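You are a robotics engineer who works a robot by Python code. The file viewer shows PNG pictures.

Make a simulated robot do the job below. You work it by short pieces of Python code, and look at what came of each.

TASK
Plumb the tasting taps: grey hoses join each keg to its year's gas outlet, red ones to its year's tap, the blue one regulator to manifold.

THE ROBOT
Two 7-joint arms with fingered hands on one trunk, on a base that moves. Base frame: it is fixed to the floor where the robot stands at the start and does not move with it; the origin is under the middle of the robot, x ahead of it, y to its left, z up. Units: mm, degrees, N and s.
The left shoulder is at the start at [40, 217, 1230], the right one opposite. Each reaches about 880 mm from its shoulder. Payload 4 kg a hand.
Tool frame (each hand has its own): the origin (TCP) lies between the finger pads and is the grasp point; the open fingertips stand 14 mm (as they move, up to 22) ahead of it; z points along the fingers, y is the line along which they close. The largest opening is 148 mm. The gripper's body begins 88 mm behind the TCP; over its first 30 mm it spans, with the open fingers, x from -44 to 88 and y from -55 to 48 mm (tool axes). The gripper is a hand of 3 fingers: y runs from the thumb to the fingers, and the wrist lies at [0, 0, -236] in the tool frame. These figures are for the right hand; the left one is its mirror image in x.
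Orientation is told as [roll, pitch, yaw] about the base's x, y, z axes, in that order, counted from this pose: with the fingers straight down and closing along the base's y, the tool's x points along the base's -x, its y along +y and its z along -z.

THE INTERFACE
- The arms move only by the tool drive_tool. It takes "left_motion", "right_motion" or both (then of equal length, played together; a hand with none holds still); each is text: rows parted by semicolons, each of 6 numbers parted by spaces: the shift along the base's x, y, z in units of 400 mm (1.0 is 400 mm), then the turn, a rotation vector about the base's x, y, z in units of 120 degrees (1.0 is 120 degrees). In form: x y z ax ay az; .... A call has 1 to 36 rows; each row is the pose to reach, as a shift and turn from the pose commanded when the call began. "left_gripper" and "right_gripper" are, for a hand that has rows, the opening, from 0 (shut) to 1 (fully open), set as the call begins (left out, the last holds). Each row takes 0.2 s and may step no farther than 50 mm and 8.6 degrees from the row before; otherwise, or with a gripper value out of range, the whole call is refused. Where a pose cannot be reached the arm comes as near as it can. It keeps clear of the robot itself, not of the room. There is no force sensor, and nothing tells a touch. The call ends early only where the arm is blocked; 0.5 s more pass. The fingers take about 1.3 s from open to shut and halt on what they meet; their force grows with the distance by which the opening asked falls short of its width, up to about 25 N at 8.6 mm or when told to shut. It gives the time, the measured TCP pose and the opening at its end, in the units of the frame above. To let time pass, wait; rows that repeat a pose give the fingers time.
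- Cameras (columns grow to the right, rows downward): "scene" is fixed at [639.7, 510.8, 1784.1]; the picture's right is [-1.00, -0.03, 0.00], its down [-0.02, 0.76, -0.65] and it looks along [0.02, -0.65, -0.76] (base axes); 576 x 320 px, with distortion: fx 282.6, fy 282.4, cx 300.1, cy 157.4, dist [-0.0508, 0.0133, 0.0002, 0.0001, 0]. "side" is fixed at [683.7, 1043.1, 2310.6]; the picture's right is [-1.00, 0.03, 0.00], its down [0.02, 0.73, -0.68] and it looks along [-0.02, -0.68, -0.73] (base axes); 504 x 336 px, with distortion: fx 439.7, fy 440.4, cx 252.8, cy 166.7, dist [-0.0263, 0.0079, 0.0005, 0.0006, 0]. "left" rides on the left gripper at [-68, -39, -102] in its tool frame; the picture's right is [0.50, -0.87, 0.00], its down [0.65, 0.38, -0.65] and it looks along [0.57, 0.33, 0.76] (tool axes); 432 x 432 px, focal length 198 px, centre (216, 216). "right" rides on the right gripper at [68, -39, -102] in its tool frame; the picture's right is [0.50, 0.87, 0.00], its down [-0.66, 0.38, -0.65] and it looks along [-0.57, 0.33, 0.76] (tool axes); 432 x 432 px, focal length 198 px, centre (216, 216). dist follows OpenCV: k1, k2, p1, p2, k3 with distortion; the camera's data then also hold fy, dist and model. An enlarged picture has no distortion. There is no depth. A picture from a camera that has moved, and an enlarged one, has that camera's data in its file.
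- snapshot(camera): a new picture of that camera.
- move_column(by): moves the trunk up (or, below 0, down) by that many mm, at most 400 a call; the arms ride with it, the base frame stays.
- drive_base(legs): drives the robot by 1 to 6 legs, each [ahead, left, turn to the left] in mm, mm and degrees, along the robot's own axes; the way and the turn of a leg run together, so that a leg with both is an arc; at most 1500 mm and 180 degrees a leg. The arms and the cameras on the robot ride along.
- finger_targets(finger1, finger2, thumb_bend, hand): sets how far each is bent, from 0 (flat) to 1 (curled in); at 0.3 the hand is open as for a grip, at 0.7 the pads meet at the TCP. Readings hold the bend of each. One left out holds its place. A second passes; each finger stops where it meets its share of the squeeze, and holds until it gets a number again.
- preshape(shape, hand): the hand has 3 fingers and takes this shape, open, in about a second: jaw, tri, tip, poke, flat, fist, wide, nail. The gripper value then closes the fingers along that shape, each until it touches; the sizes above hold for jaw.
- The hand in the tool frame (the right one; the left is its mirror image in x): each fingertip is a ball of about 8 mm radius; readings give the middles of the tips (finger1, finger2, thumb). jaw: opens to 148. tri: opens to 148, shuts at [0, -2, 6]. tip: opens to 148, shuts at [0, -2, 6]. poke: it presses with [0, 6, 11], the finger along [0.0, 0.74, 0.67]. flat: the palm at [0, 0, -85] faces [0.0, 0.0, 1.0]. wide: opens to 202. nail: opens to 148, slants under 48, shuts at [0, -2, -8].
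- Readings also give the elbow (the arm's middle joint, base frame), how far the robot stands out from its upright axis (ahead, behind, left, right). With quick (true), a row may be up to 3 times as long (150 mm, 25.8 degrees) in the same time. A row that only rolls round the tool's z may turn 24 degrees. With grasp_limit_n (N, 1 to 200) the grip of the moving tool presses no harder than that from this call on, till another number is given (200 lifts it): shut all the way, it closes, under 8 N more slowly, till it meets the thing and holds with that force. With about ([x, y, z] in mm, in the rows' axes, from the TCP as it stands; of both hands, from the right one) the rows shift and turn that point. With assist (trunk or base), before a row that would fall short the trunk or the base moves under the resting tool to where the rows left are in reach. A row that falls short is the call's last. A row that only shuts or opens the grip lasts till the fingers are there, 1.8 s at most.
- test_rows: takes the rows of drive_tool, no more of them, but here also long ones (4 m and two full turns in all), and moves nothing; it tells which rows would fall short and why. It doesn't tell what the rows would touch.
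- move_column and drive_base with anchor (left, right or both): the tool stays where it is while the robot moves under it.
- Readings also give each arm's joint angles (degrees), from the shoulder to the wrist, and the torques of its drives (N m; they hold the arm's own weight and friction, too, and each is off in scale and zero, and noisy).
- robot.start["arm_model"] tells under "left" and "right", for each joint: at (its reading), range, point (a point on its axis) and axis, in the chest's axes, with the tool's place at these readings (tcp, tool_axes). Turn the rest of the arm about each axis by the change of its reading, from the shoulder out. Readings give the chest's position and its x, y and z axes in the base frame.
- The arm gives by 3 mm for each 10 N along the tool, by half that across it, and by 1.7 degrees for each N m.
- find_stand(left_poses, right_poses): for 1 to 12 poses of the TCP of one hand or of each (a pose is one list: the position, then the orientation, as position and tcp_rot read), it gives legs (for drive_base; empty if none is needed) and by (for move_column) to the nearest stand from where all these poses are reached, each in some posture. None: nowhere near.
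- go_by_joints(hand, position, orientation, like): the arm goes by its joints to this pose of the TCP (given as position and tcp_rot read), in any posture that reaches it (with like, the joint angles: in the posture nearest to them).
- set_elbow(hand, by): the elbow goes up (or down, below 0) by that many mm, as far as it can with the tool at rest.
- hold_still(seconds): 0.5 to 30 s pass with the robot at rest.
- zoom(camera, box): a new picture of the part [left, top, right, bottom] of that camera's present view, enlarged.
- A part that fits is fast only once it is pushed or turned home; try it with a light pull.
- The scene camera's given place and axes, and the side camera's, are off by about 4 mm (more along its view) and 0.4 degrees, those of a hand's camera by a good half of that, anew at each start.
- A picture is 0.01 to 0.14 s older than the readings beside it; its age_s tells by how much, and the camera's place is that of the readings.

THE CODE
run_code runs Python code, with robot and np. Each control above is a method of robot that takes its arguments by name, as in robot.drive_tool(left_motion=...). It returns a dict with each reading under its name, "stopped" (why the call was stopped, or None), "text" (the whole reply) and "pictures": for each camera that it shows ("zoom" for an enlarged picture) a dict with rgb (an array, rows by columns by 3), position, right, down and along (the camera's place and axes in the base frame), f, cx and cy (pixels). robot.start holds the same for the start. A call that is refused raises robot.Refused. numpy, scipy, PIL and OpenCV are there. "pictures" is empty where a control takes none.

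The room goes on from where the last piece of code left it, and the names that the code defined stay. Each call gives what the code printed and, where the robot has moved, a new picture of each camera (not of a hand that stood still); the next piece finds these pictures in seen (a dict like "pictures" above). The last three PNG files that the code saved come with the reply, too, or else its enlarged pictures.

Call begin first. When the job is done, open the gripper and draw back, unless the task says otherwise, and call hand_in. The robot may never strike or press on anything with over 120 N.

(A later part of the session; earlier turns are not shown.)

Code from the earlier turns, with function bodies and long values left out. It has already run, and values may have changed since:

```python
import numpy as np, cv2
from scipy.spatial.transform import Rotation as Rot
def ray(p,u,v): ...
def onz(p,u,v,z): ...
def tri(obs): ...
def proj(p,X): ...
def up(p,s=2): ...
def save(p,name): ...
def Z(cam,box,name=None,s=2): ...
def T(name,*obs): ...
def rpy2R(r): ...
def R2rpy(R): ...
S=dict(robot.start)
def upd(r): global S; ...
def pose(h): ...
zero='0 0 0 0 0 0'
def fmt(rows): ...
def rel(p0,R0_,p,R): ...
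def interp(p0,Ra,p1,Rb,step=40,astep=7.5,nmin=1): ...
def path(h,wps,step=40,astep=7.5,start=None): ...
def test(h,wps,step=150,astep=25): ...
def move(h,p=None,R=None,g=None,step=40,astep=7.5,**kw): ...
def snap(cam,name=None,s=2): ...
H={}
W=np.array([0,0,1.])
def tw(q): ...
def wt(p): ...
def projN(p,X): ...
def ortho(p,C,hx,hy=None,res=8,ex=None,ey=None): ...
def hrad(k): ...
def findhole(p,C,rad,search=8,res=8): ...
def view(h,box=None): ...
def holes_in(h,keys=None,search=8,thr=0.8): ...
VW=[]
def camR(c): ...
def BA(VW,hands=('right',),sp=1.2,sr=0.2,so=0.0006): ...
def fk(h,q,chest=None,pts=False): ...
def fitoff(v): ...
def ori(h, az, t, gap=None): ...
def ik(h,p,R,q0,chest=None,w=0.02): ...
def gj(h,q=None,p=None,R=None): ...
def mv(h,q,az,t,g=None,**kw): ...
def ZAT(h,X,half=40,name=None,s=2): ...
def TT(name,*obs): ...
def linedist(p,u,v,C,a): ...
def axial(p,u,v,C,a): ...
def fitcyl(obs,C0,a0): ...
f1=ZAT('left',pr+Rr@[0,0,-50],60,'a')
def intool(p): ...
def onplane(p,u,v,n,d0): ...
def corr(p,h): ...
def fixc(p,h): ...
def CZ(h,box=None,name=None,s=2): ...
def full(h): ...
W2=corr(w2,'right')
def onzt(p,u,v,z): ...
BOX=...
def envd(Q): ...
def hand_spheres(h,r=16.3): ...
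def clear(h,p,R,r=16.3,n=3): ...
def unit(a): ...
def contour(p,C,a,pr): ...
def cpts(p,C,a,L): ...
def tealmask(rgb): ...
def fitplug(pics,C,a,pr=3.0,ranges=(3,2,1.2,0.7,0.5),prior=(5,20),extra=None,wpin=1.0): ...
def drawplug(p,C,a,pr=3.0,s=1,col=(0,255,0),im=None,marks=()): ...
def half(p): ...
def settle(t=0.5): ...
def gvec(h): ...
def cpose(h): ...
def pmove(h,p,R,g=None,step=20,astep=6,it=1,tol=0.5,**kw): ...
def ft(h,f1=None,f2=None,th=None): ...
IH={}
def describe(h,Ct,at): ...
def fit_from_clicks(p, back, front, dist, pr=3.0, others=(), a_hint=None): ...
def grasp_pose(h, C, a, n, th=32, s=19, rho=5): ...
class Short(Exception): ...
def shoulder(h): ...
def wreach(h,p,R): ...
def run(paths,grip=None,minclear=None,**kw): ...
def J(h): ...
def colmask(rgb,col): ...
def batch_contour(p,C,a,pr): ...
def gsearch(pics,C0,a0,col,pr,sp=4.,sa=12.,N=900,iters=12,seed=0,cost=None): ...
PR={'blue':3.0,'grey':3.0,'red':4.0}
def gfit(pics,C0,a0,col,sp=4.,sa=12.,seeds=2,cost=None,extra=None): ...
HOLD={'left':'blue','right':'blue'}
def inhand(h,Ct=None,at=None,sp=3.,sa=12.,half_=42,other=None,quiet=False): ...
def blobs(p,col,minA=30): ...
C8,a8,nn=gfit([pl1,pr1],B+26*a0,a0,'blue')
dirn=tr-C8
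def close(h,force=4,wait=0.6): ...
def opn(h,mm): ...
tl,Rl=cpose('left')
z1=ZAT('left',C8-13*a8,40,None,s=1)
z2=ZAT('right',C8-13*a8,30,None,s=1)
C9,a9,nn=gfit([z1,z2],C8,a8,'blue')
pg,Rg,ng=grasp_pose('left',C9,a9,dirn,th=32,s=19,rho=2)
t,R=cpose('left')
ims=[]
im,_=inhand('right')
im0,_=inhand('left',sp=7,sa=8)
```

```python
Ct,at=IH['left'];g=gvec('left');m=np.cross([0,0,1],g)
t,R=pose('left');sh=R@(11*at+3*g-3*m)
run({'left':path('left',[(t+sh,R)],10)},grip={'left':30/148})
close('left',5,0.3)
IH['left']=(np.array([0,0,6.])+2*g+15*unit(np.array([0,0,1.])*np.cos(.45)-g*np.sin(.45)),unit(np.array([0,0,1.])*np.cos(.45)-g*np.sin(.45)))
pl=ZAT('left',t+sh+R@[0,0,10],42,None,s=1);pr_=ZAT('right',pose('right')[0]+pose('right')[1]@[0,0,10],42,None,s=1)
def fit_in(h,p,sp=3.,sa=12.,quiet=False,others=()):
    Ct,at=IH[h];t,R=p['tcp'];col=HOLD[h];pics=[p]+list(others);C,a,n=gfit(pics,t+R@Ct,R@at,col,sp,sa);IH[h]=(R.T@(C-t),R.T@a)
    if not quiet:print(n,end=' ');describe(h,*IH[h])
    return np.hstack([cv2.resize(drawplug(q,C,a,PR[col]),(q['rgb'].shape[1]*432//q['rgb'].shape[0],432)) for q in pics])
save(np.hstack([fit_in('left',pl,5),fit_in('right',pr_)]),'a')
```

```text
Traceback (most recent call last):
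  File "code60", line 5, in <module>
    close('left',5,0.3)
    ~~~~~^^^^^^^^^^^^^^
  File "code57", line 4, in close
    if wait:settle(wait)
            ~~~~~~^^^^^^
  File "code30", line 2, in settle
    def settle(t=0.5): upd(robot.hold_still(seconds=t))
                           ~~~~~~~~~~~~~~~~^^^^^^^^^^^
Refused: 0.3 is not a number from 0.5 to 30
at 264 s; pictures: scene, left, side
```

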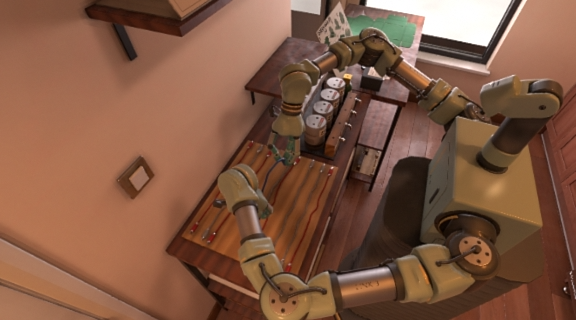

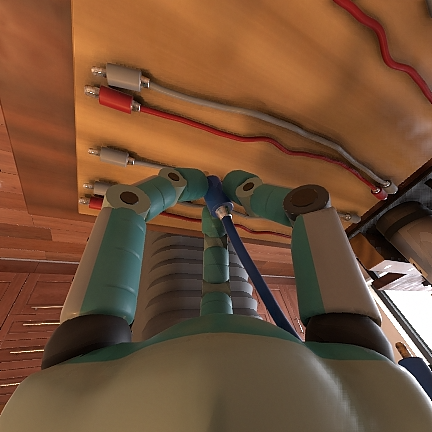

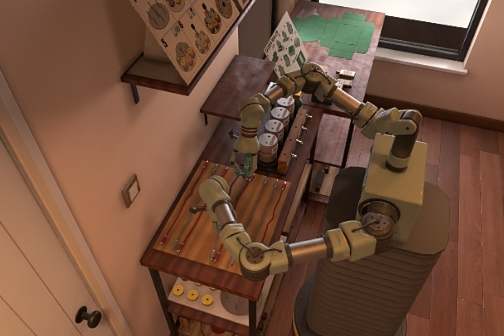

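```python
print(S['t'],S['left_fingertips'],S['left_finger_gap'])
def nominal(h,th=26,s=17,rho=2):
    g=gvec(h);a=np.array([0,0,1.])*np.cos(np.radians(th))-g*np.sin(np.radians(th));return np.array([0,0,6.])+rho*g+s*a,a
IH['left']=nominal('left')
HB={'right':[172,140,256,224],'left':[174,140,258,224]}
def hpic(h): return CZ(h,HB[h],None,s=1)
pl=hpic('left');pr_=hpic('right')
def fit_in(h,p,sp=3.,sa=12.,quiet=False,others=()):
    Ct,at=IH[h];t,R=p['tcp'];col=HOLD[h];pics=[p]+list(others);C,a,n=gfit(pics,t+R@Ct,R@at,col,sp,sa);IH[h]=(R.T@(C-t),R.T@a)
    if not quiet:print(n,end=' ');describe(h,*IH[h])
    return np.hstack([cv2.resize(drawplug(q,C,a,PR[col]),(q['rgb'].shape[1]*432//q['rgb'].shape[0],432)) for q in pics])
save(np.hstack([fit_in('left',pl,5),fit_in('right',pr_)]),'a')
```

```text
263.4 [[-12.9, 7.8, 5.8], [12.2, 7.8, 6.1], [-0.5, -13.4, 5.7]] 12.6
(36.6, [25]) left theta 23.5 side -2.7 s [ 8.8 17.8 16.8] d [14.9 12.8 13.7] rho 1.1 lat 1.0 tip [-8.5  4.6 30.8]
(12.5, [10]) right theta 47.9 side -16.2 s [11.3 22.4 28.8] d [15.7 15.9 12. ] rho 8.7 lat 1.4 tip [11.6 17.5 30.8]
at 266 s; pictures: a.png
```

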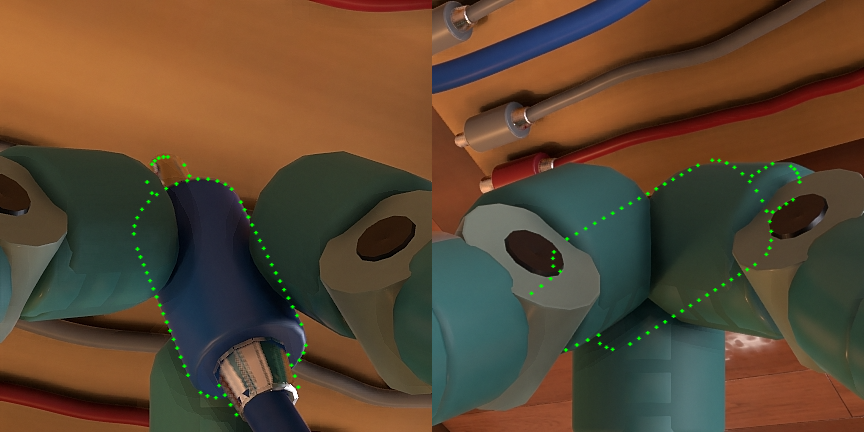

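```python
pics=[];
for i in range(4):
    pics.append(hpic('left'));tt=S['t'];settle(3);print(S['t'],S['left_fingertips'],S['left_finger_gap'])
fl=full('left');fr=full('right');sd=ZAT('side',tw([680,250,950]),60,None,s=1)
save(np.hstack([fit_in('left',p,2,8) for p in pics]),'a')
save(np.hstack([fl['rgb'],fr['rgb'],cv2.resize(sd['rgb'],(648,432))]),'b')
```

```text
271.3 [[-14.3, 7.8, 5.1], [12.9, 6.6, 5.9], [-0.5, -13.4, 5.7]] 13.2
274.4 [[-14.3, 7.8, 5.1], [13.1, 7.7, 5.0], [-0.5, -13.4, 5.7]] 13.7
277.6 [[-13.8, 7.5, 6.4], [13.5, 7.0, 6.1], [-0.5, -13.4, 5.7]] 12.2
280.7 [[-13.1, 8.1, 4.6], [13.5, 8.0, 6.4], [-0.5, -13.4, 5.7]] 13.2
(36.8, [26]) left theta 25.4 side -5.9 s [10.  19.6 17. ] d [14.8 14.2 14. ] rho 0.3 lat 0.9 tip [-10.9   4.1  30.7]
(36.5, [27]) left theta 24.9 side -4.1 s [10.9 20.  18.2] d [14.5 14.3 14.2] rho -0.0 lat 1.0 tip [-10.8   5.1  31.5]
(36.3, [28]) left theta 24.0 side -3.3 s [12.5 21.  19.6] d [14.8 14.1 14.3] rho 0.2 lat 1.3 tip [-10.5   5.5  33. ]
(37.8, [29]) left theta 23.9 side -9.0 s [13.3 23.  19. ] d [14.9 13.3 15. ] rho 0.2 lat 1.9 tip [-11.8   3.5  33.5]
at 281 s; pictures: scene, right, side, a.png, b.png
```

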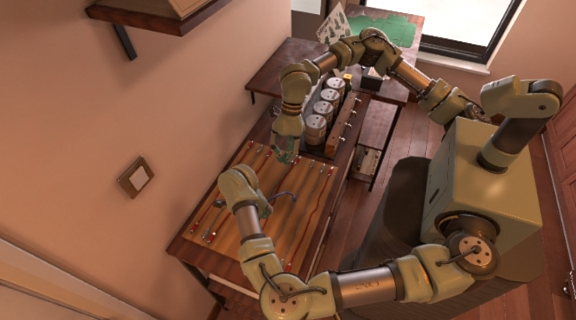

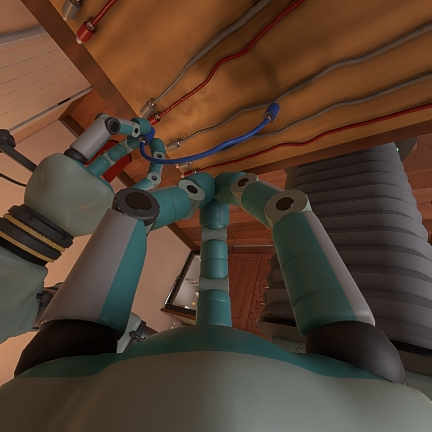

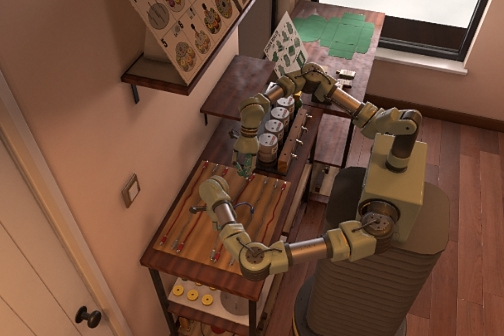

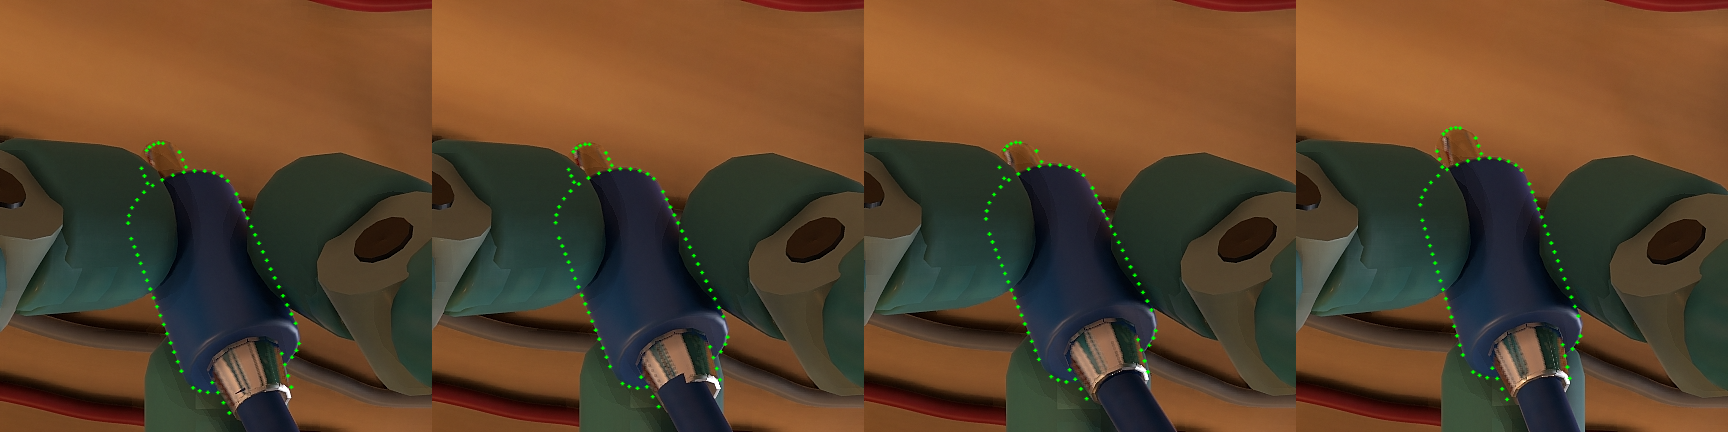

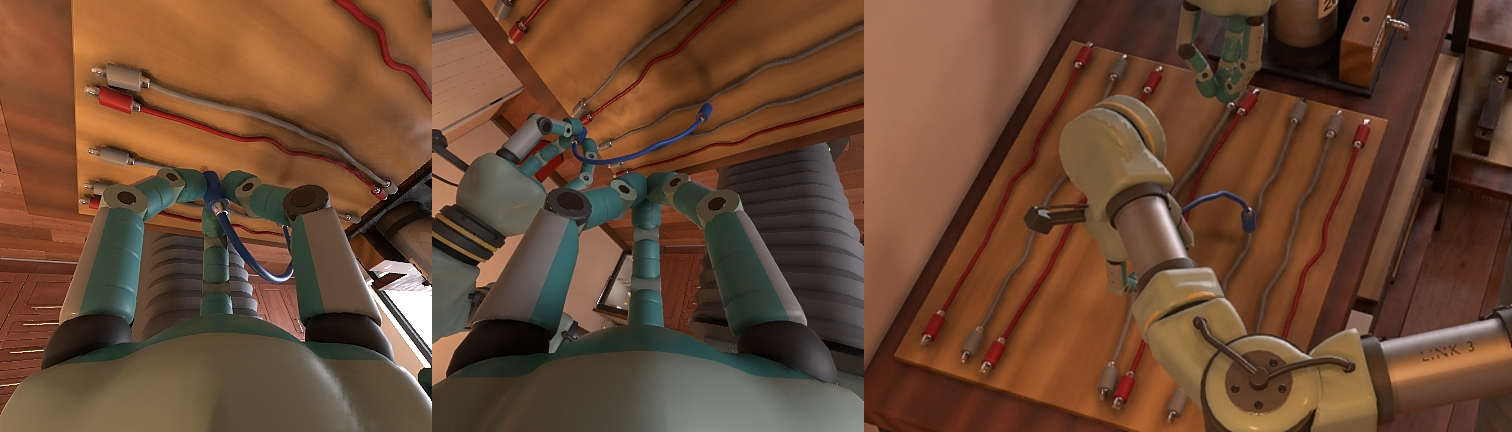

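```python
t,R=pose('left')
run({'left':path('left',[(tw([790,370,990]),R),(tw([790,370,915]),R)],30)})
pics=[]
for i in range(4):
    pics.append(hpic('left'));print(S['t'],S['left_fingertips'],S['left_finger_gap'])
    if i<3:settle(2)
fl=full('left');fr=full('right');sd=ZAT('side',tw([780,300,900]),60,None,s=1)
save(np.hstack([fit_in('left',p,2,8) for p in pics]),'a')
```

```text
Traceback (most recent call last):
  File "code63", line 3, in <module>
    run({'left':path('left',[(tw([790,370,990]),R),(tw([790,370,915]),R)],30)})
    ~~~^^^^^^^^^^^^^^^^^^^^^^^^^^^^^^^^^^^^^^^^^^^^^^^^^^^^^^^^^^^^^^^^^^^^^^^^
  File "code49", line 8, in run
    if w>622 and w>wreach(h,*pose(h))+3: raise Short('%s: wrist reach %.0f'%(h,w))
                                         ^^^^^^^^^^^^^^^^^^^^^^^^^^^^^^^^^^^^^^^^^
Short: left: wrist reach 624
at 281 s; pictures: none, as the robot has not moved
```

```python
t,R=pose('left')
run({'left':path('left',[(tw([770,370,990]),R),(tw([770,370,915]),R)],30)})
pics=[]
for i in range(4):
    pics.append(hpic('left'));print(S['t'],S['left_fingertips'],S['left_finger_gap'])
    if i<3:settle(2)
save(np.hstack([fit_in('left',p,2,8) for p in pics]),'a')
```

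```text
285.3 [[-12.6, 7.4, 6.2], [12.3, 7.8, 6.2], [0.7, -13.4, 4.9]] 13.7
287.3 [[-12.6, 7.4, 6.2], [12.3, 7.8, 6.2], [0.7, -13.4, 4.9]] 13.7
289.3 [[-13.7, 6.5, 6.3], [12.3, 7.8, 6.2], [-0.4, -13.6, 5.2]] 13.4
291.3 [[-13.5, 6.6, 4.9], [13.0, 5.5, 4.7], [-0.4, -13.6, 5.2]] 13.3
(35.0, [31]) left theta 20.1 side -8.4 s [16.  26.  21.4] d [15.1 11.2 15. ] rho 0.5 lat 1.9 tip [-10.6   2.8  36.4]
(35.7, [32]) left theta 20.2 side -8.6 s [16.  26.  21.4] d [15.2 11.1 15.1] rho 0.6 lat 1.9 tip [-10.6   2.7  36.4]
(34.7, [31]) left theta 20.8 side -7.5 s [16.  26.  21.8] d [15.4 11.3 14.6] rho 0.9 lat 1.6 tip [-10.6   3.   36.5]
(35.3, [33]) left theta 21.3 side -6.2 s [15.8 25.8 22.1] d [15.8 11.3 14.3] rho 1.4 lat 1.4 tip [-10.2   3.4  36.6]
at 291 s; pictures: scene, left, side, a.png
```

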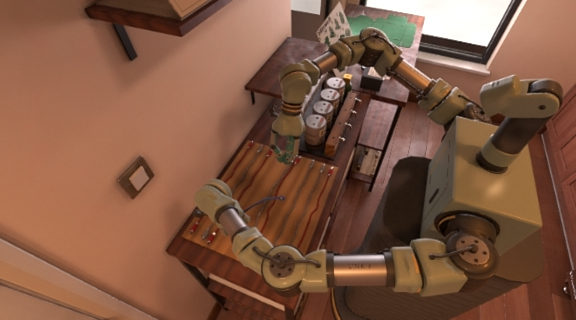

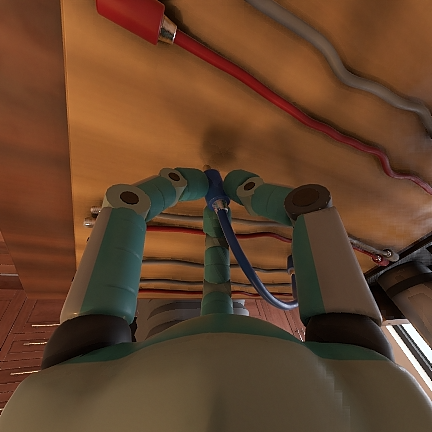

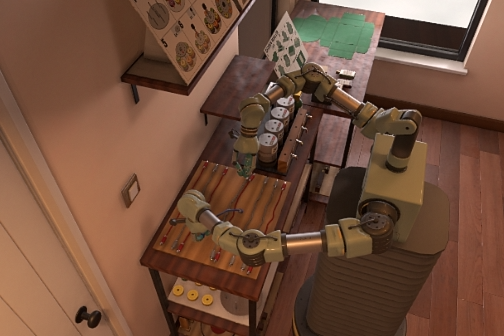

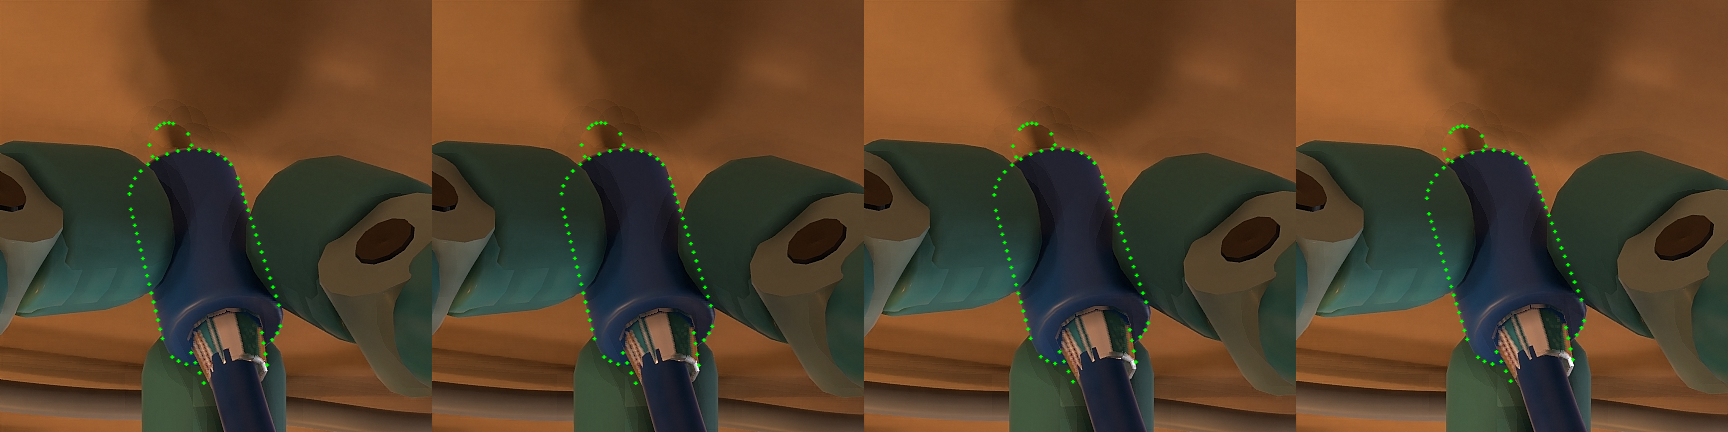

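```python
def rot_to(a,b):
    a=unit(a);b=unit(b);ax=np.cross(a,b);s=np.linalg.norm(ax)
    return np.eye(3) if s<1e-9 else Rot.from_rotvec(ax/s*np.arctan2(s,a@b)).as_matrix()
def plugw(h,tR=None):
    t,R=tR or pose(h);Ct,at=IH[h];return t+R@(Ct+12*at),R@at
def place(h,tip,R,axis=None):
    Ct,at=IH[h]
    if axis is not None:R=rot_to(R@at,axis)@R
    return np.array(tip)-R@(Ct+12*at),R
t,R=cpose('left');tip,a_=plugw('left');print(wt(tip),wt(a_))
p1,R1=place('left',[tip[0],tip[1],872],R,-W);print(clear('left',p1,R1))
pmove('left',p1,R1,step=8,astep=3,it=0);pics=[hpic('left')]
for dz in(5,3,3):
    t,R=pose('left');upd(robot.drive_tool(left_motion=fmt([[0,0,-dz/400,0,0,0]])));pics.append(hpic('left'));print(S['left_joint torques'])
ims=[]
for p in pics:
    ims.append(fit_in('left',p,2.5,8));tip,a_=plugw('left',p['tcp']);print('   tcp',wt(p['tcp'][0]).round(1),'tip',wt(tip).round(1),wt(a_).round(2))
save(np.hstack(ims),'a')
```

```text
[773.42994251 375.61632627 877.71190287] [ 0.14898308  0.16984708 -0.97414373]
[('board', 24.0), ('table', 30.0), ('wall', 86.5)]
Traceback (most recent call last):
  File "code65", line 13, in <module>
    pmove('left',p1,R1,step=8,astep=3,it=0);pics=[hpic('left')]
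    ~~~~~^^^^^^^^^^^^^^^^^^^^^^^^^^^^^^^^^^
  File "code34", line 5, in pmove
    cpose(h);r=run({h:path(h,[(p,R)],step,astep)},grip=None if g is None else {h:g},verbose=False,**kw)
               ~~~^^^^^^^^^^^^^^^^^^^^^^^^^^^^^^^^^^^^^^^^^^^^^^^^^^^^^^^^^^^^^^^^^^^^^^^^^^^^^^^^^^^^^
  File "code49", line 8, in run
    if w>622 and w>wreach(h,*pose(h))+3: raise Short('%s: wrist reach %.0f'%(h,w))
                                         ^^^^^^^^^^^^^^^^^^^^^^^^^^^^^^^^^^^^^^^^^
Short: left: wrist reach 648
at 291 s; pictures: none, as the robot has not moved
```

```python
def basepos(): return wt([*S['robot x, y, heading'][:2],0])[:2],S['robot x, y, heading'][2]
r=upd(robot.drive_base(legs=[[55,0,0]],anchor='both'));print(r['stopped'],basepos(),wt(pose('left')[0]),J('left'),J('right'))
if basepos()[0][0]<170: raise Short(r['text'])
pmove('left',p1,R1,step=8,astep=3,it=0);pics=[hpic('left')]
for dz in(5,3,3):
    t,R=pose('left');upd(robot.drive_tool(left_motion=fmt([[0,0,-dz/400,0,0,0]])));pics.append(hpic('left'));print(S['left_joint torques'])
ims=[]
for p in pics:
    ims.append(fit_in('left',p,2.5,8));tip,a_=plugw('left',p['tcp']);print('   tcp',wt(p['tcp'][0]).round(1),'tip',wt(tip).round(1),wt(a_).round(2))
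save(np.hstack(ims),'a')
```

```text
None (array([182.979219  , 175.36320998]), -20.0) [768.77847845 372.5911178  917.2       ] [77, 34, -80, 77, -124, 99, -27] [113, 22, -102, 99, -84, 74, 22]
[17.04, 1.59, 5.39, 1.08, 0.18, 0.22, 0.25]
[15.1, 1.28, 4.17, 1.03, -0.06, 0.23, 0.27]
[13.38, 0.85, 3.57, 0.9, -0.18, 0.05, 0.27]
(34.9, [35]) left theta 22.7 side -7.5 s [15.6 25.8 20.8] d [13.3 13.1 14.7] rho 1.2 lat 1.2 tip [-11.3   3.   35.8]
   tcp [774.9 378.1 909.7] tip [773.7 375.8 872.1] [ 0.03  0.02 -1.  ]
(35.8, [37]) left theta 22.9 side -7.6 s [15.4 25.6 20.6] d [13.4 12.9 14.8] rho 1.3 lat 1.4 tip [-11.2   3.1  35.6]
   tcp [776.5 379.3 904.1] tip [775.2 377.1 866.7] [ 0.03  0.03 -1.  ]
(36.7, [31]) left theta 23.3 side -7.4 s [13.9 24.3 19.3] d [13.5 12.8 14.6] rho 1.5 lat 1.3 tip [-10.7   3.   34.4]
   tcp [776.9 380.7 902.5] tip [775.5 378.4 866.5] [ 0.03  0.03 -1.  ]
(36.0, [30]) left theta 23.6 side -6.8 s [12.3 22.6 17.9] d [13.7 12.9 14.4] rho 1.8 lat 1.1 tip [-9.9  2.9 33.1]
   tcp [776.4 379.7 901.9] tip [774.9 377.3 867.4] [ 0.02  0.04 -1.  ]
at 297 s; pictures: scene, left, side, a.png
```

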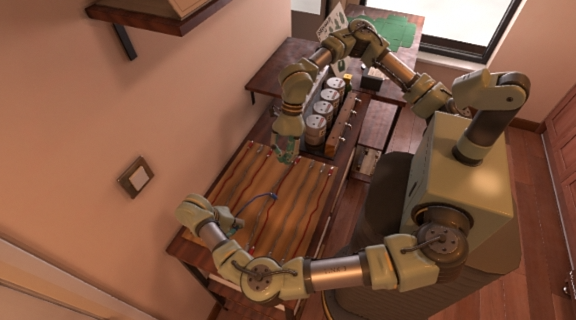

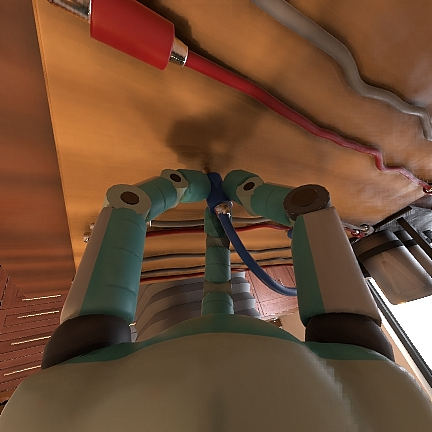

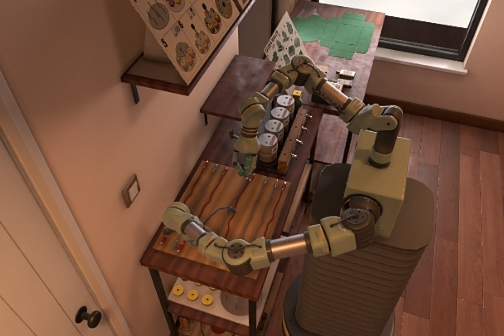

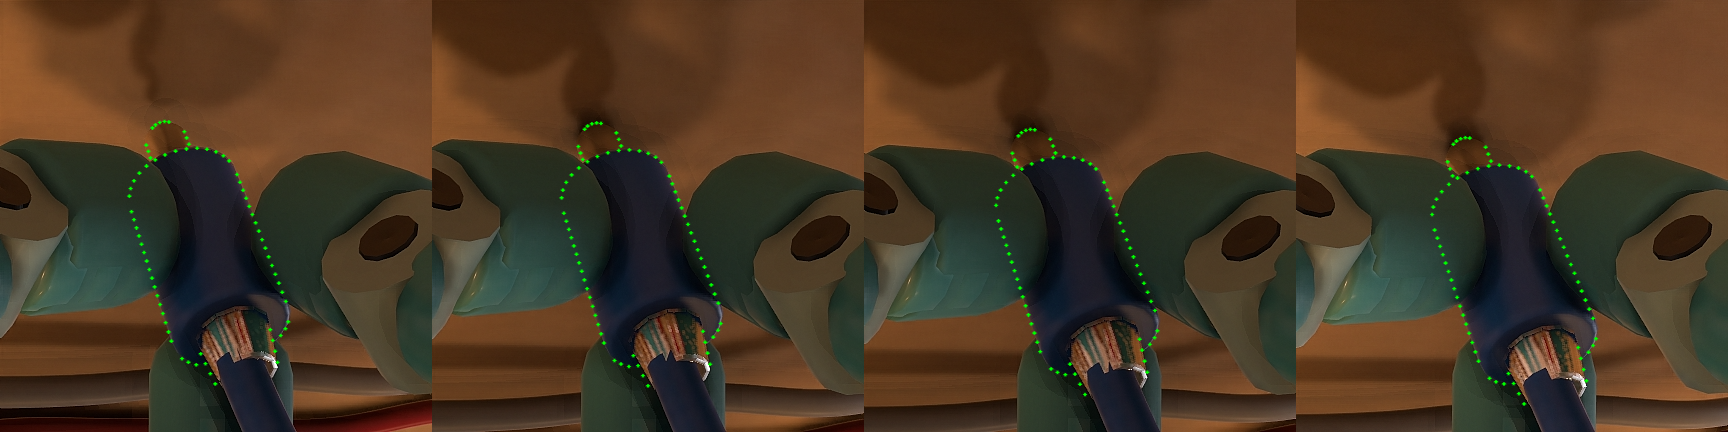

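```python
def nudge(h,d,g=None,n=1,**kw):
    d=np.array(d,float);args={h+'_motion':fmt([[*(d*(i+1)/n/400),0,0,0] for i in range(n)])};args.update(kw)
    if g is not None:args[h+'_gripper']=g
    r=upd(robot.drive_tool(**args))
    if r['stopped']:print('stopped',r['stopped'])
    return r
nudge('left',[0,0,-3]);nudge('left',[0,0,10]);pics=[hpic('left')];print(S['left_fingertips'])
for f in(9,14):
    close('left',f,0.5);pics.append(hpic('left'));settle(3);pics.append(hpic('left'));print(S['left_fingertips'])
save(np.hstack([fit_in('left',p,2.5,8) for p in pics]),'a')
```

```text
[[-12.9, 6.8, 5.9], [12.5, 8.1, 6.4], [-0.2, -13.3, 5.1]]
gap 13.0 [[-12.5, 6.5, 4.9], [11.2, 6.3, 5.4], [-0.2, -13.3, 5.1]]
[[-12.5, 6.5, 4.9], [12.9, 7.4, 5.8], [-0.3, -11.8, 4.7]]
gap 13.3 [[-12.5, 6.5, 4.9], [11.7, 7.2, 5.8], [-0.5, -12.0, 4.8]]
[[-12.5, 6.5, 4.9], [11.7, 7.2, 5.8], [-0.5, -12.0, 4.8]]
(38.8, [30]) left theta 18.5 side -8.6 s [11.6 19.1 16.4] d [14.4 11.3 13.4] rho 0.6 lat 1.8 tip [-8.1  2.  31.9]
(35.6, [24]) left theta 17.9 side -6.3 s [11.4 18.2 16.4] d [14.5 11.6 13.1] rho 0.7 lat 1.6 tip [-7.3  2.6 31.6]
(35.4, [30]) left theta 14.0 side -6.2 s [12.5 17.9 16.2] d [14.2 11.4 14.1] rho 0.0 lat 2.4 tip [-5.9  2.8 32.2]
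(37.0, [27]) left theta 12.9 side -6.0 s [12.4 17.4 15.8] d [13.8 11.9 14. ] rho -0.4 lat 2.0 tip [-5.9  2.5 31.8]
(36.5, [29]) left theta 12.8 side -5.6 s [12.3 17.2 15.7] d [13.7 12.1 13.9] rho -0.5 lat 1.8 tip [-5.8  2.5 31.7]
at 308 s; pictures: scene, side
```

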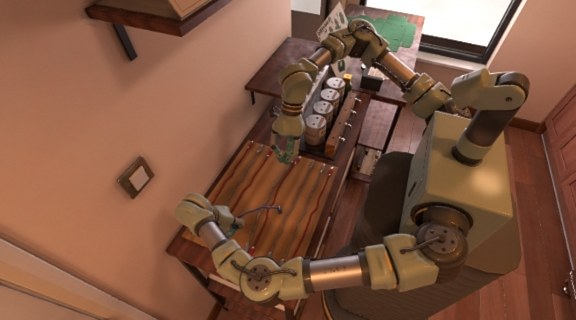

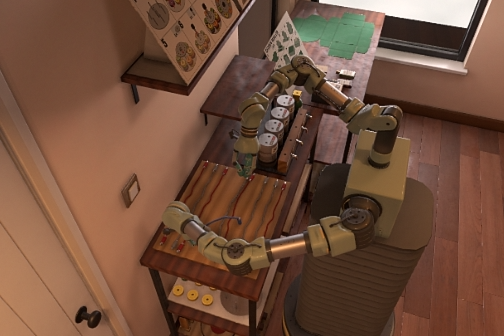

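```python
r=nudge('right',[0,0,0],g=46/148)
fr=CZ('right',None,'a');sd=ZAT('side',tw([700,270,900]),45,'b',s=1);sc=ZAT('scene',tw([700,270,900]),40,'c',s=1)
```

```text
at 310 s; pictures: scene, right, side, a.png, b.png, c.png
```

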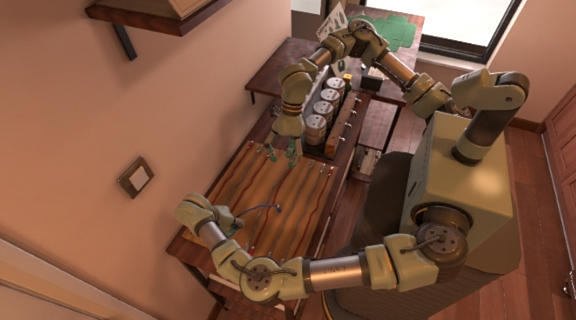

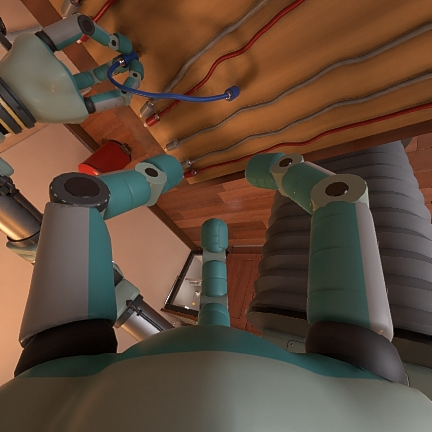

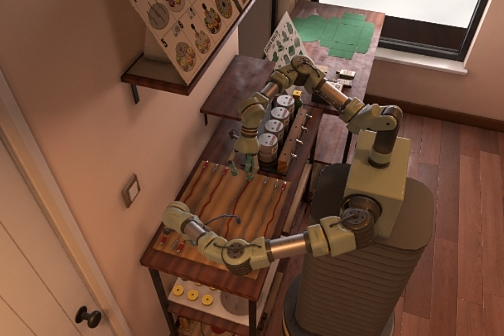

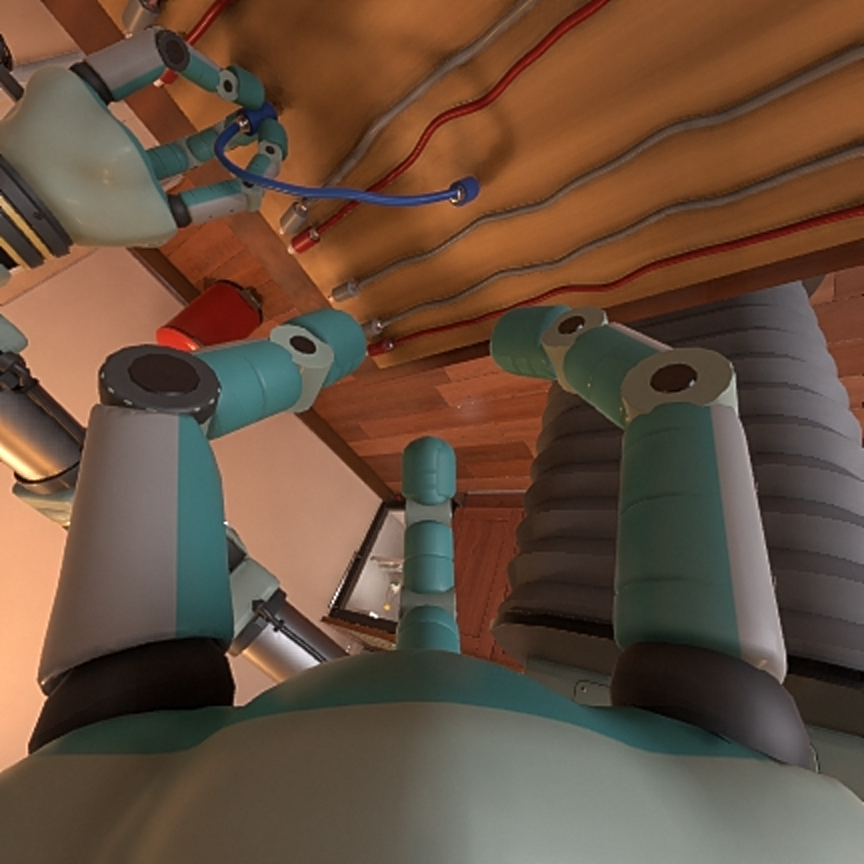

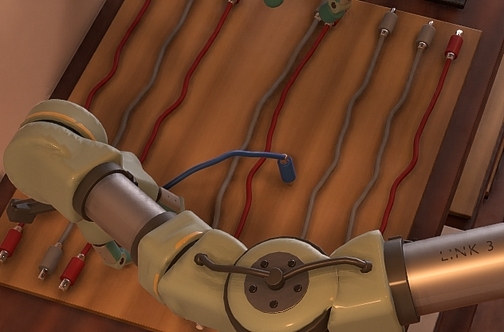

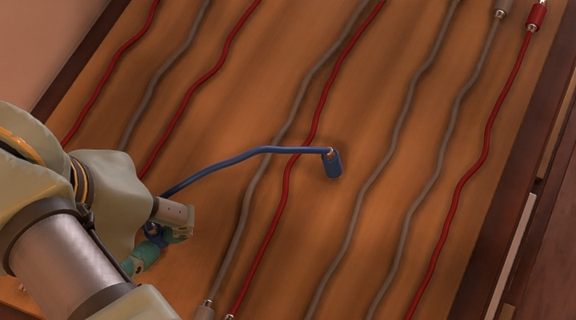

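```python
B=TT('back',(fr,460,192),(sc,332,160),(sd,286,163))
z1=ZAT('right',B,36,None,s=1);z2=ZAT('scene',B,27,None,s=1)
a0=unit(tw([-.35,-.1,-.9]));C9,a9,nn=gfit([z1,z2],B+26*a0,a0,'blue',4,20);print(wt(C9).round(1),wt(a9).round(3),nn,'tip',wt(C9+12*a9))
tl,Rl=cpose('left');dirn=tl-C9;dirn[2]=0
pg,Rg,ng=grasp_pose('right',C9,a9,dirn,th=32,s=18,rho=4);print(wt(pg),R2rpy(Rg),wt(Rg[:,2]),wt(ng),clear('right',pg,Rg,31),wreach('right',pg,Rg))
save(np.hstack([drawplug(z1,C9,a9),cv2.resize(drawplug(z2,C9,a9),(778,432))]),'a')
```

```text
back [666.6 258.  902.5] [1.4, 2.7, 2.1]
[667.5 257.4 880.8] [-0.024 -0.004 -1.   ] (71.1, [44, 9]) tip [667.2200656  257.36392198 868.77885359]
[663.55618344 252.61861591 899.42826306] [-15.84501715 -26.87704751  61.36237805] [ 0.33457531  0.38954626 -0.85808687] [ 0.67017514  0.74194864 -0.01942915] [('board', 3.9), ('table', 9.9), ('keg0', 177.6)] 427.05407208953727
at 313 s; pictures: a.png
```

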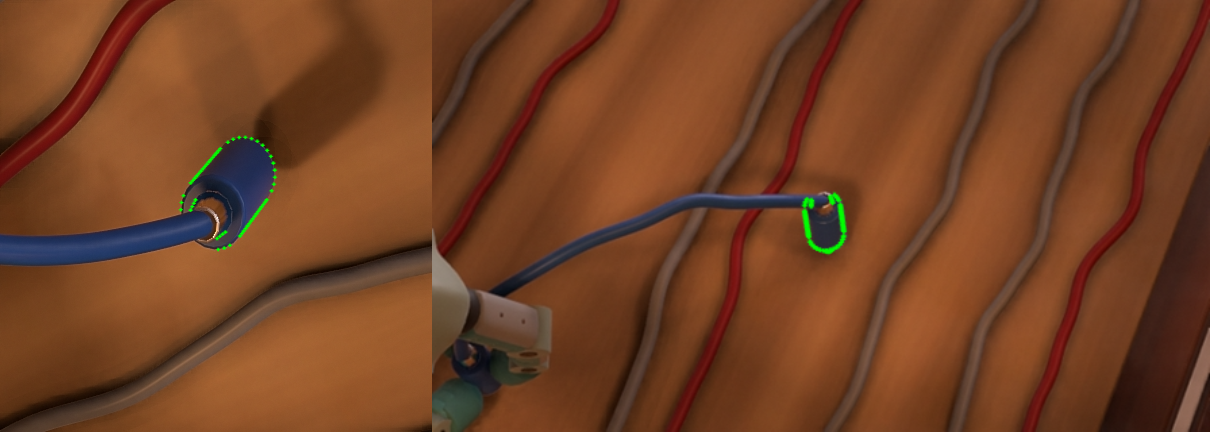

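```python
V13=corr(up(VW[13]['full'],2),'left');st0=fixc(robot.start['pictures']['scene'],'scene')
TT('card top near',(W2,190,903),(st0,316,35));TT('card bottom near',(W2,222,467),(st0,339,81),(V13,1237-864,422))
pg,Rg,ng=grasp_pose('right',C9,a9,dirn,th=33,s=18.5,rho=5)
run({'right':path('right',[(pg-60*ng+W*120,Rg),(pg-40*ng+W*20,Rg)],30,6)},grip={'right':38/148})
print(pmove('right',pg+W*3,Rg,step=10,it=0))
t,R=cpose('right');IH['right']=(R.T@(C9-t),R.T@a9);p=hpic('right');im=fit_in('right',p,4,8)
C9,a9=t+R@IH['right'][0],R@IH['right'][1];print(wt(C9+12*a9),wt(a9))
save(im,'a')
```

```text
card top near [ 829.5 -578.7 1120.8] [4.3, 4.3]
card bottom near [ 680.  -574.6  890.4] [14.3, 5.3, 13.3]
(np.float64(1.092672187142991), np.float64(0.4280780262635085), None)
(58.8, [62]) right theta 34.8 side 2.2 s [ 1.2 26.9 24.4] d [29.5 21.4 26.2] rho 7.8 lat -2.1 tip [ 9.6  6.4 33.9]
[667.38605337 257.81392592 868.3703171 ] [-0.01772222 -0.05531212 -0.99831182]
at 318 s; pictures: scene, right, side, a.png
```

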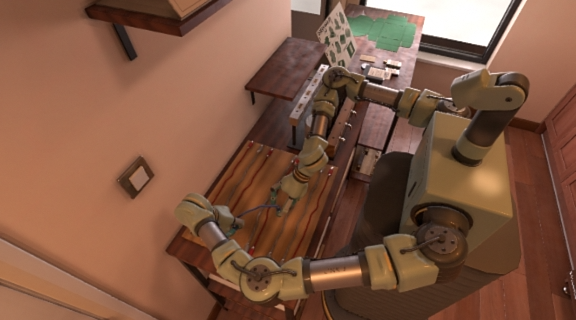

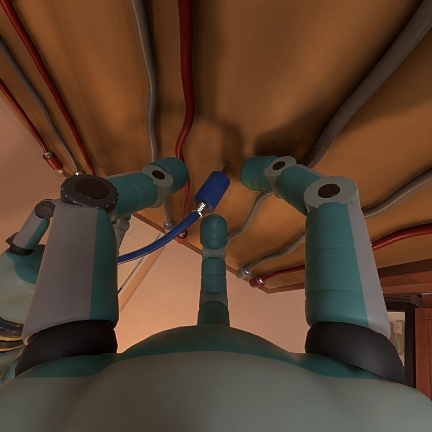

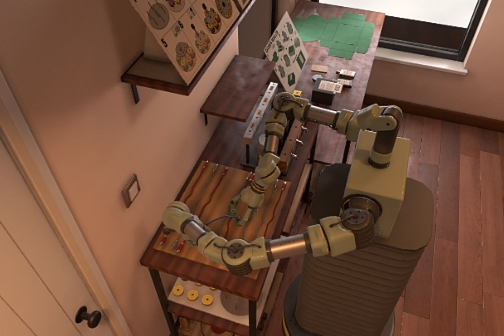

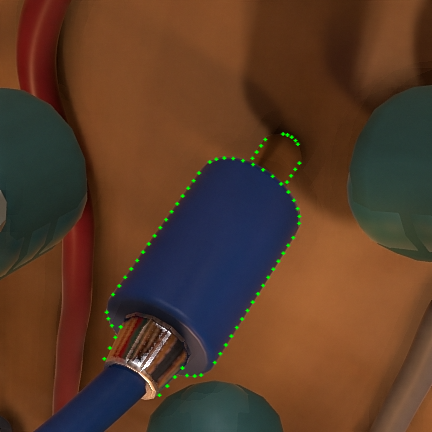

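```python
pg,_,ng=grasp_pose('right',C9,a9,dirn,th=34,s=18,rho=6)
t,R=cpose('right');nudge('right',pg-t,g=26/148);p0=hpic('right')
close('right',4,0.5);p1=hpic('right');settle(1);p2=hpic('right')
IH['right']=nominal('right',34,17,6);ims=[fit_in('right',p0,3,6)];ims+=[fit_in('right',p,3,12) for p in(p1,p2)]
save(np.hstack(ims),'a')
```

```text
gap 11.5 [[9.5, 6.3, 5.3], [-13.1, 8.5, 7.0], [-0.3, -14.8, 6.1]]
(56.5, [51]) right theta 34.0 side 0.5 s [ 5.5 17.9 17.2] d [15.9 14.  11.6] rho 6.0 lat 1.1 tip [ 9.3  3.7 29.6]
(36.3, [21]) right theta 21.1 side 4.2 s [ 8.8 17.9 15.6] d [16.5 11.5 14.6] rho 4.6 lat -1.6 tip [ 4.8  2.3 31.7]
(38.5, [27]) right theta 19.0 side 2.8 s [ 9.5 17.5 15.8] d [16.7 11.4 14.8] rho 4.5 lat -1.8 tip [ 3.7  2.6 32.1]
at 322 s; pictures: scene, right, side, a.png
```

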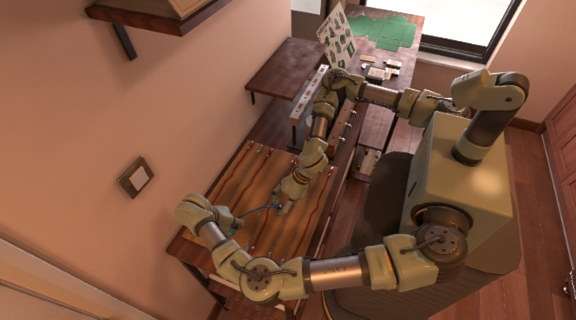

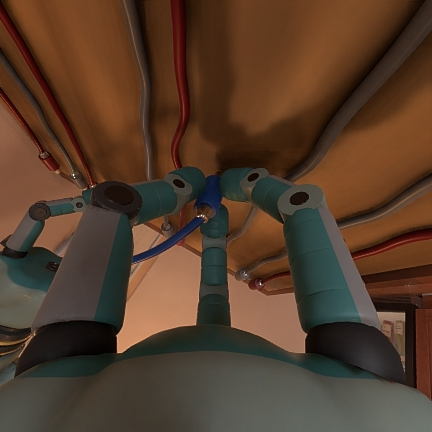

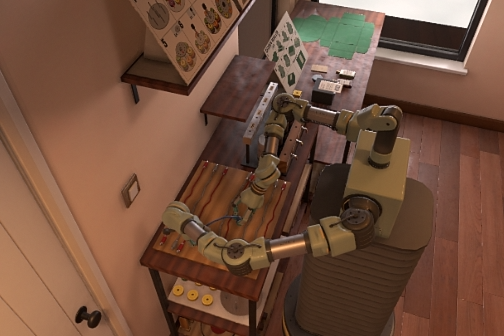

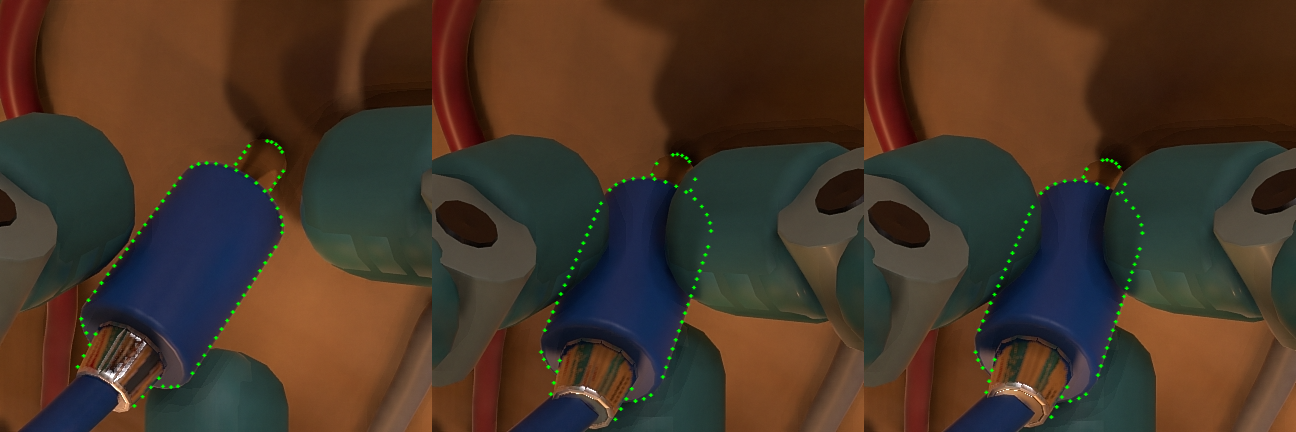

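```python
def azt(h,R=None):
    R=pose(h)[1] if R is None else R;g=wt(R@gvec(h));z=wt(R[:,2]);az=np.degrees(np.arctan2(g[1],g[0]));f=unit([g[0],g[1],0])
    return round(az,1),round(np.degrees(np.arctan2(z@f,-z[2])),1),round(np.degrees(np.arcsin(z@np.cross([0,0,1],f))),1)
def both(wl,wr,step=25,astep=5,**kw):
    # lists of waypoints, equal in number; the hands arrive together
    pl,pr_=[],[];sl,sr=pose('left'),pose('right')
    for a,b in zip(wl,wr):
        a=(sl[0] if a[0] is None else np.array(a[0],float),sl[1] if a[1] is None else a[1]);b=(sr[0] if b[0] is None else np.array(b[0],float),sr[1] if b[1] is None else b[1])
        n=max(len(interp(*sl,*a,step,astep)),len(interp(*sr,*b,step,astep)))
        pl+=interp(*sl,*a,1e9,1e9,n);pr_+=interp(*sr,*b,1e9,1e9,n);sl,sr=a,b
    return run({'left':pl,'right':pr_},**kw)
print(azt('left'),azt('right'),wt(pose('left')[0]),wt(pose('right')[0]))
for tilt in(0,5,8):
    ax=tw([np.sin(np.radians(tilt)),0,-np.cos(np.radians(tilt))])
    print(tilt,[clear('right',*place('right',H['Min']+W*dz,ori('right',0,22),ax),np.array([11.5,15.5,15]),2) for dz in(3,-4,-12)])
tl,Rl=cpose('left');tr,Rr=cpose('right')
both([(tl+W*60,Rl),(tw([680,360,1090]),ori('left',-95,10))],[(tr+W*60,Rr),(tw([620,240,1040]),ori('right',20,22))],verbose=True)
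r=upd(robot.move_column(by=100));print(r['stopped'],wt(pose('left')[0]),wt(pose('right')[0]))
pl=hpic('left');pr_=hpic('right');save(np.hstack([fit_in('left',pl),fit_in('right',pr_)]),'a')
```

```text
(np.float64(-95.2), np.float64(21.1), np.float64(-6.5)) (np.float64(47.9), np.float64(31.9), np.float64(0.8)) [776.93463404 378.2379865  904.3       ] [662.99503931 253.69623144 898.5       ]
0 [[('card', -6.0), ('shelf', -0.0)], [('card', -6.0), ('shelf', -0.0)], [('card', -6.0), ('shelf', -0.0)]]
5 [[('card', -6.1), ('shelf', 4.1)], [('card', -6.1), ('shelf', 4.7)], [('card', -6.1), ('man', 0.5)]]
8 [[('card', -6.3), ('shelf', 6.5)], [('card', -6.3), ('shelf', 7.2)], [('card', -6.3), ('man', -0.4)]]
left at [ 679.6  362.8 1092.5] err 3.8 mm 0.3 deg gap 12.3 J [95, 42, -78, 100, -118, 118, -14]
right at [ 618.7  240.5 1039.7] err 1.4 mm 0.4 deg gap 11.0 J [109, 7, -103, 117, -125, 86, 128]
None [ 681.10881291  361.91217854 1191.        ] [ 620.14477597  238.9736321  1138.9       ]
(34.7, [22]) left theta 8.8 side -5.1 s [14.6 19.  15.9] d [14.9 11.2 15.2] rho -0.5 lat 1.5 tip [-4.6  1.5 33.4]
(38.1, [27]) right theta 15.7 side 2.1 s [10.9 17.3 16. ] d [15.6 12.7 13.9] rho 4.2 lat -1.7 tip [ 2.5  2.3 32.7]
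at 329 s; pictures: scene, right, left, side, a.png
```

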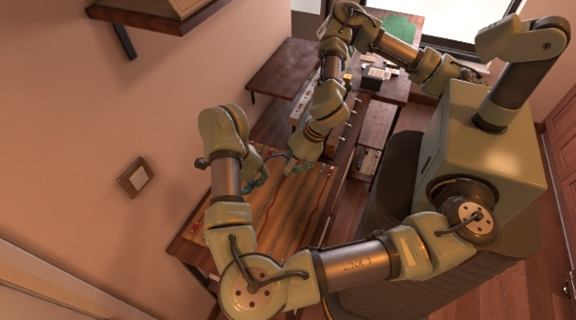

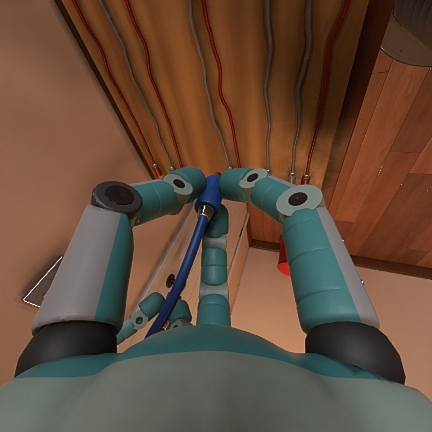

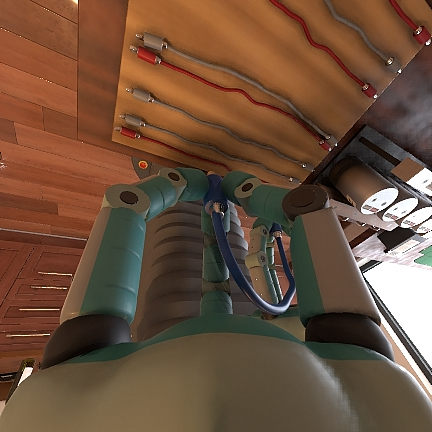

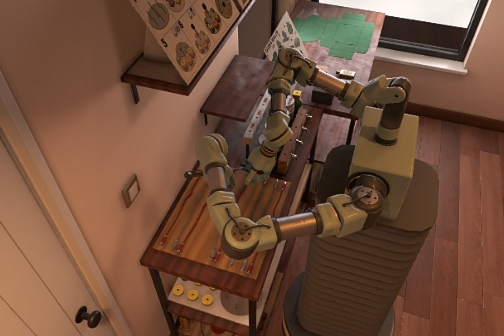

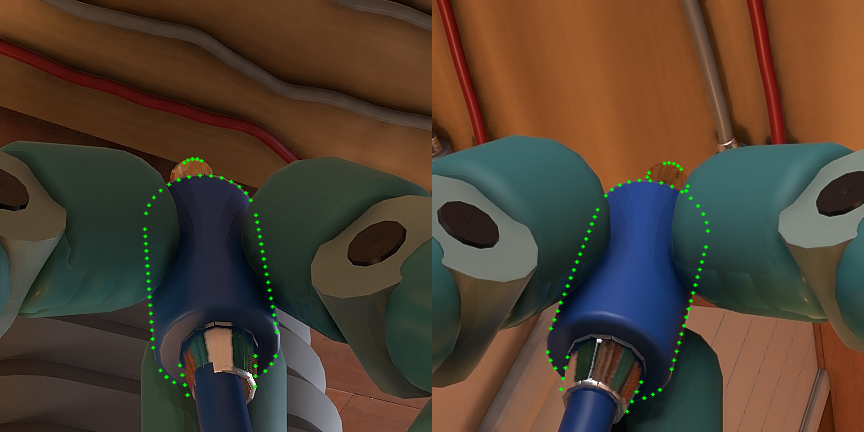

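```python
BOX['card']=([670,-800,860],[950,-570,1130])
sd0=fixc(robot.start['pictures']['side'],'side');f1c=corr(f1,'left') if 'hand' not in f1 else f1
print(onzt(f1,317,238,860),onzt(st0,405,104,860),onzt(sd0,358,117,860))
r=upd(robot.drive_base(legs=[[0,-460,0]]));print(r['stopped'],basepos(),wt(pose('left')[0]),wt(pose('right')[0]))
pl=hpic('left');pr_=hpic('right');fr=CZ('right',None,'b')
save(np.hstack([fit_in('left',pl),fit_in('right',pr_)]),'a')
```

```text
[ 320.3 -571.8  860. ] [ 322.4 -554.3  860. ] [ 319.6 -557.1  860. ]
None (array([ 186.21948176, -282.19091873]), -20.2) [ 681.85707564  -96.97983502 1191.6       ] [ 620.88623817 -220.77275476 1139.7       ]
(34.5, [22]) left theta 8.1 side -2.5 s [13.8 17.  15.3] d [14.4 12.1 14.6] rho -1.0 lat 0.4 tip [-4.5  1.7 32.4]
(38.2, [27]) right theta 17.3 side 2.9 s [10.4 16.9 15.7] d [16.  12.5 13.8] rho 4.0 lat -1.6 tip [ 3.5  2.3 32.2]
at 333 s; pictures: scene, right, left, side, b.png, a.png
```

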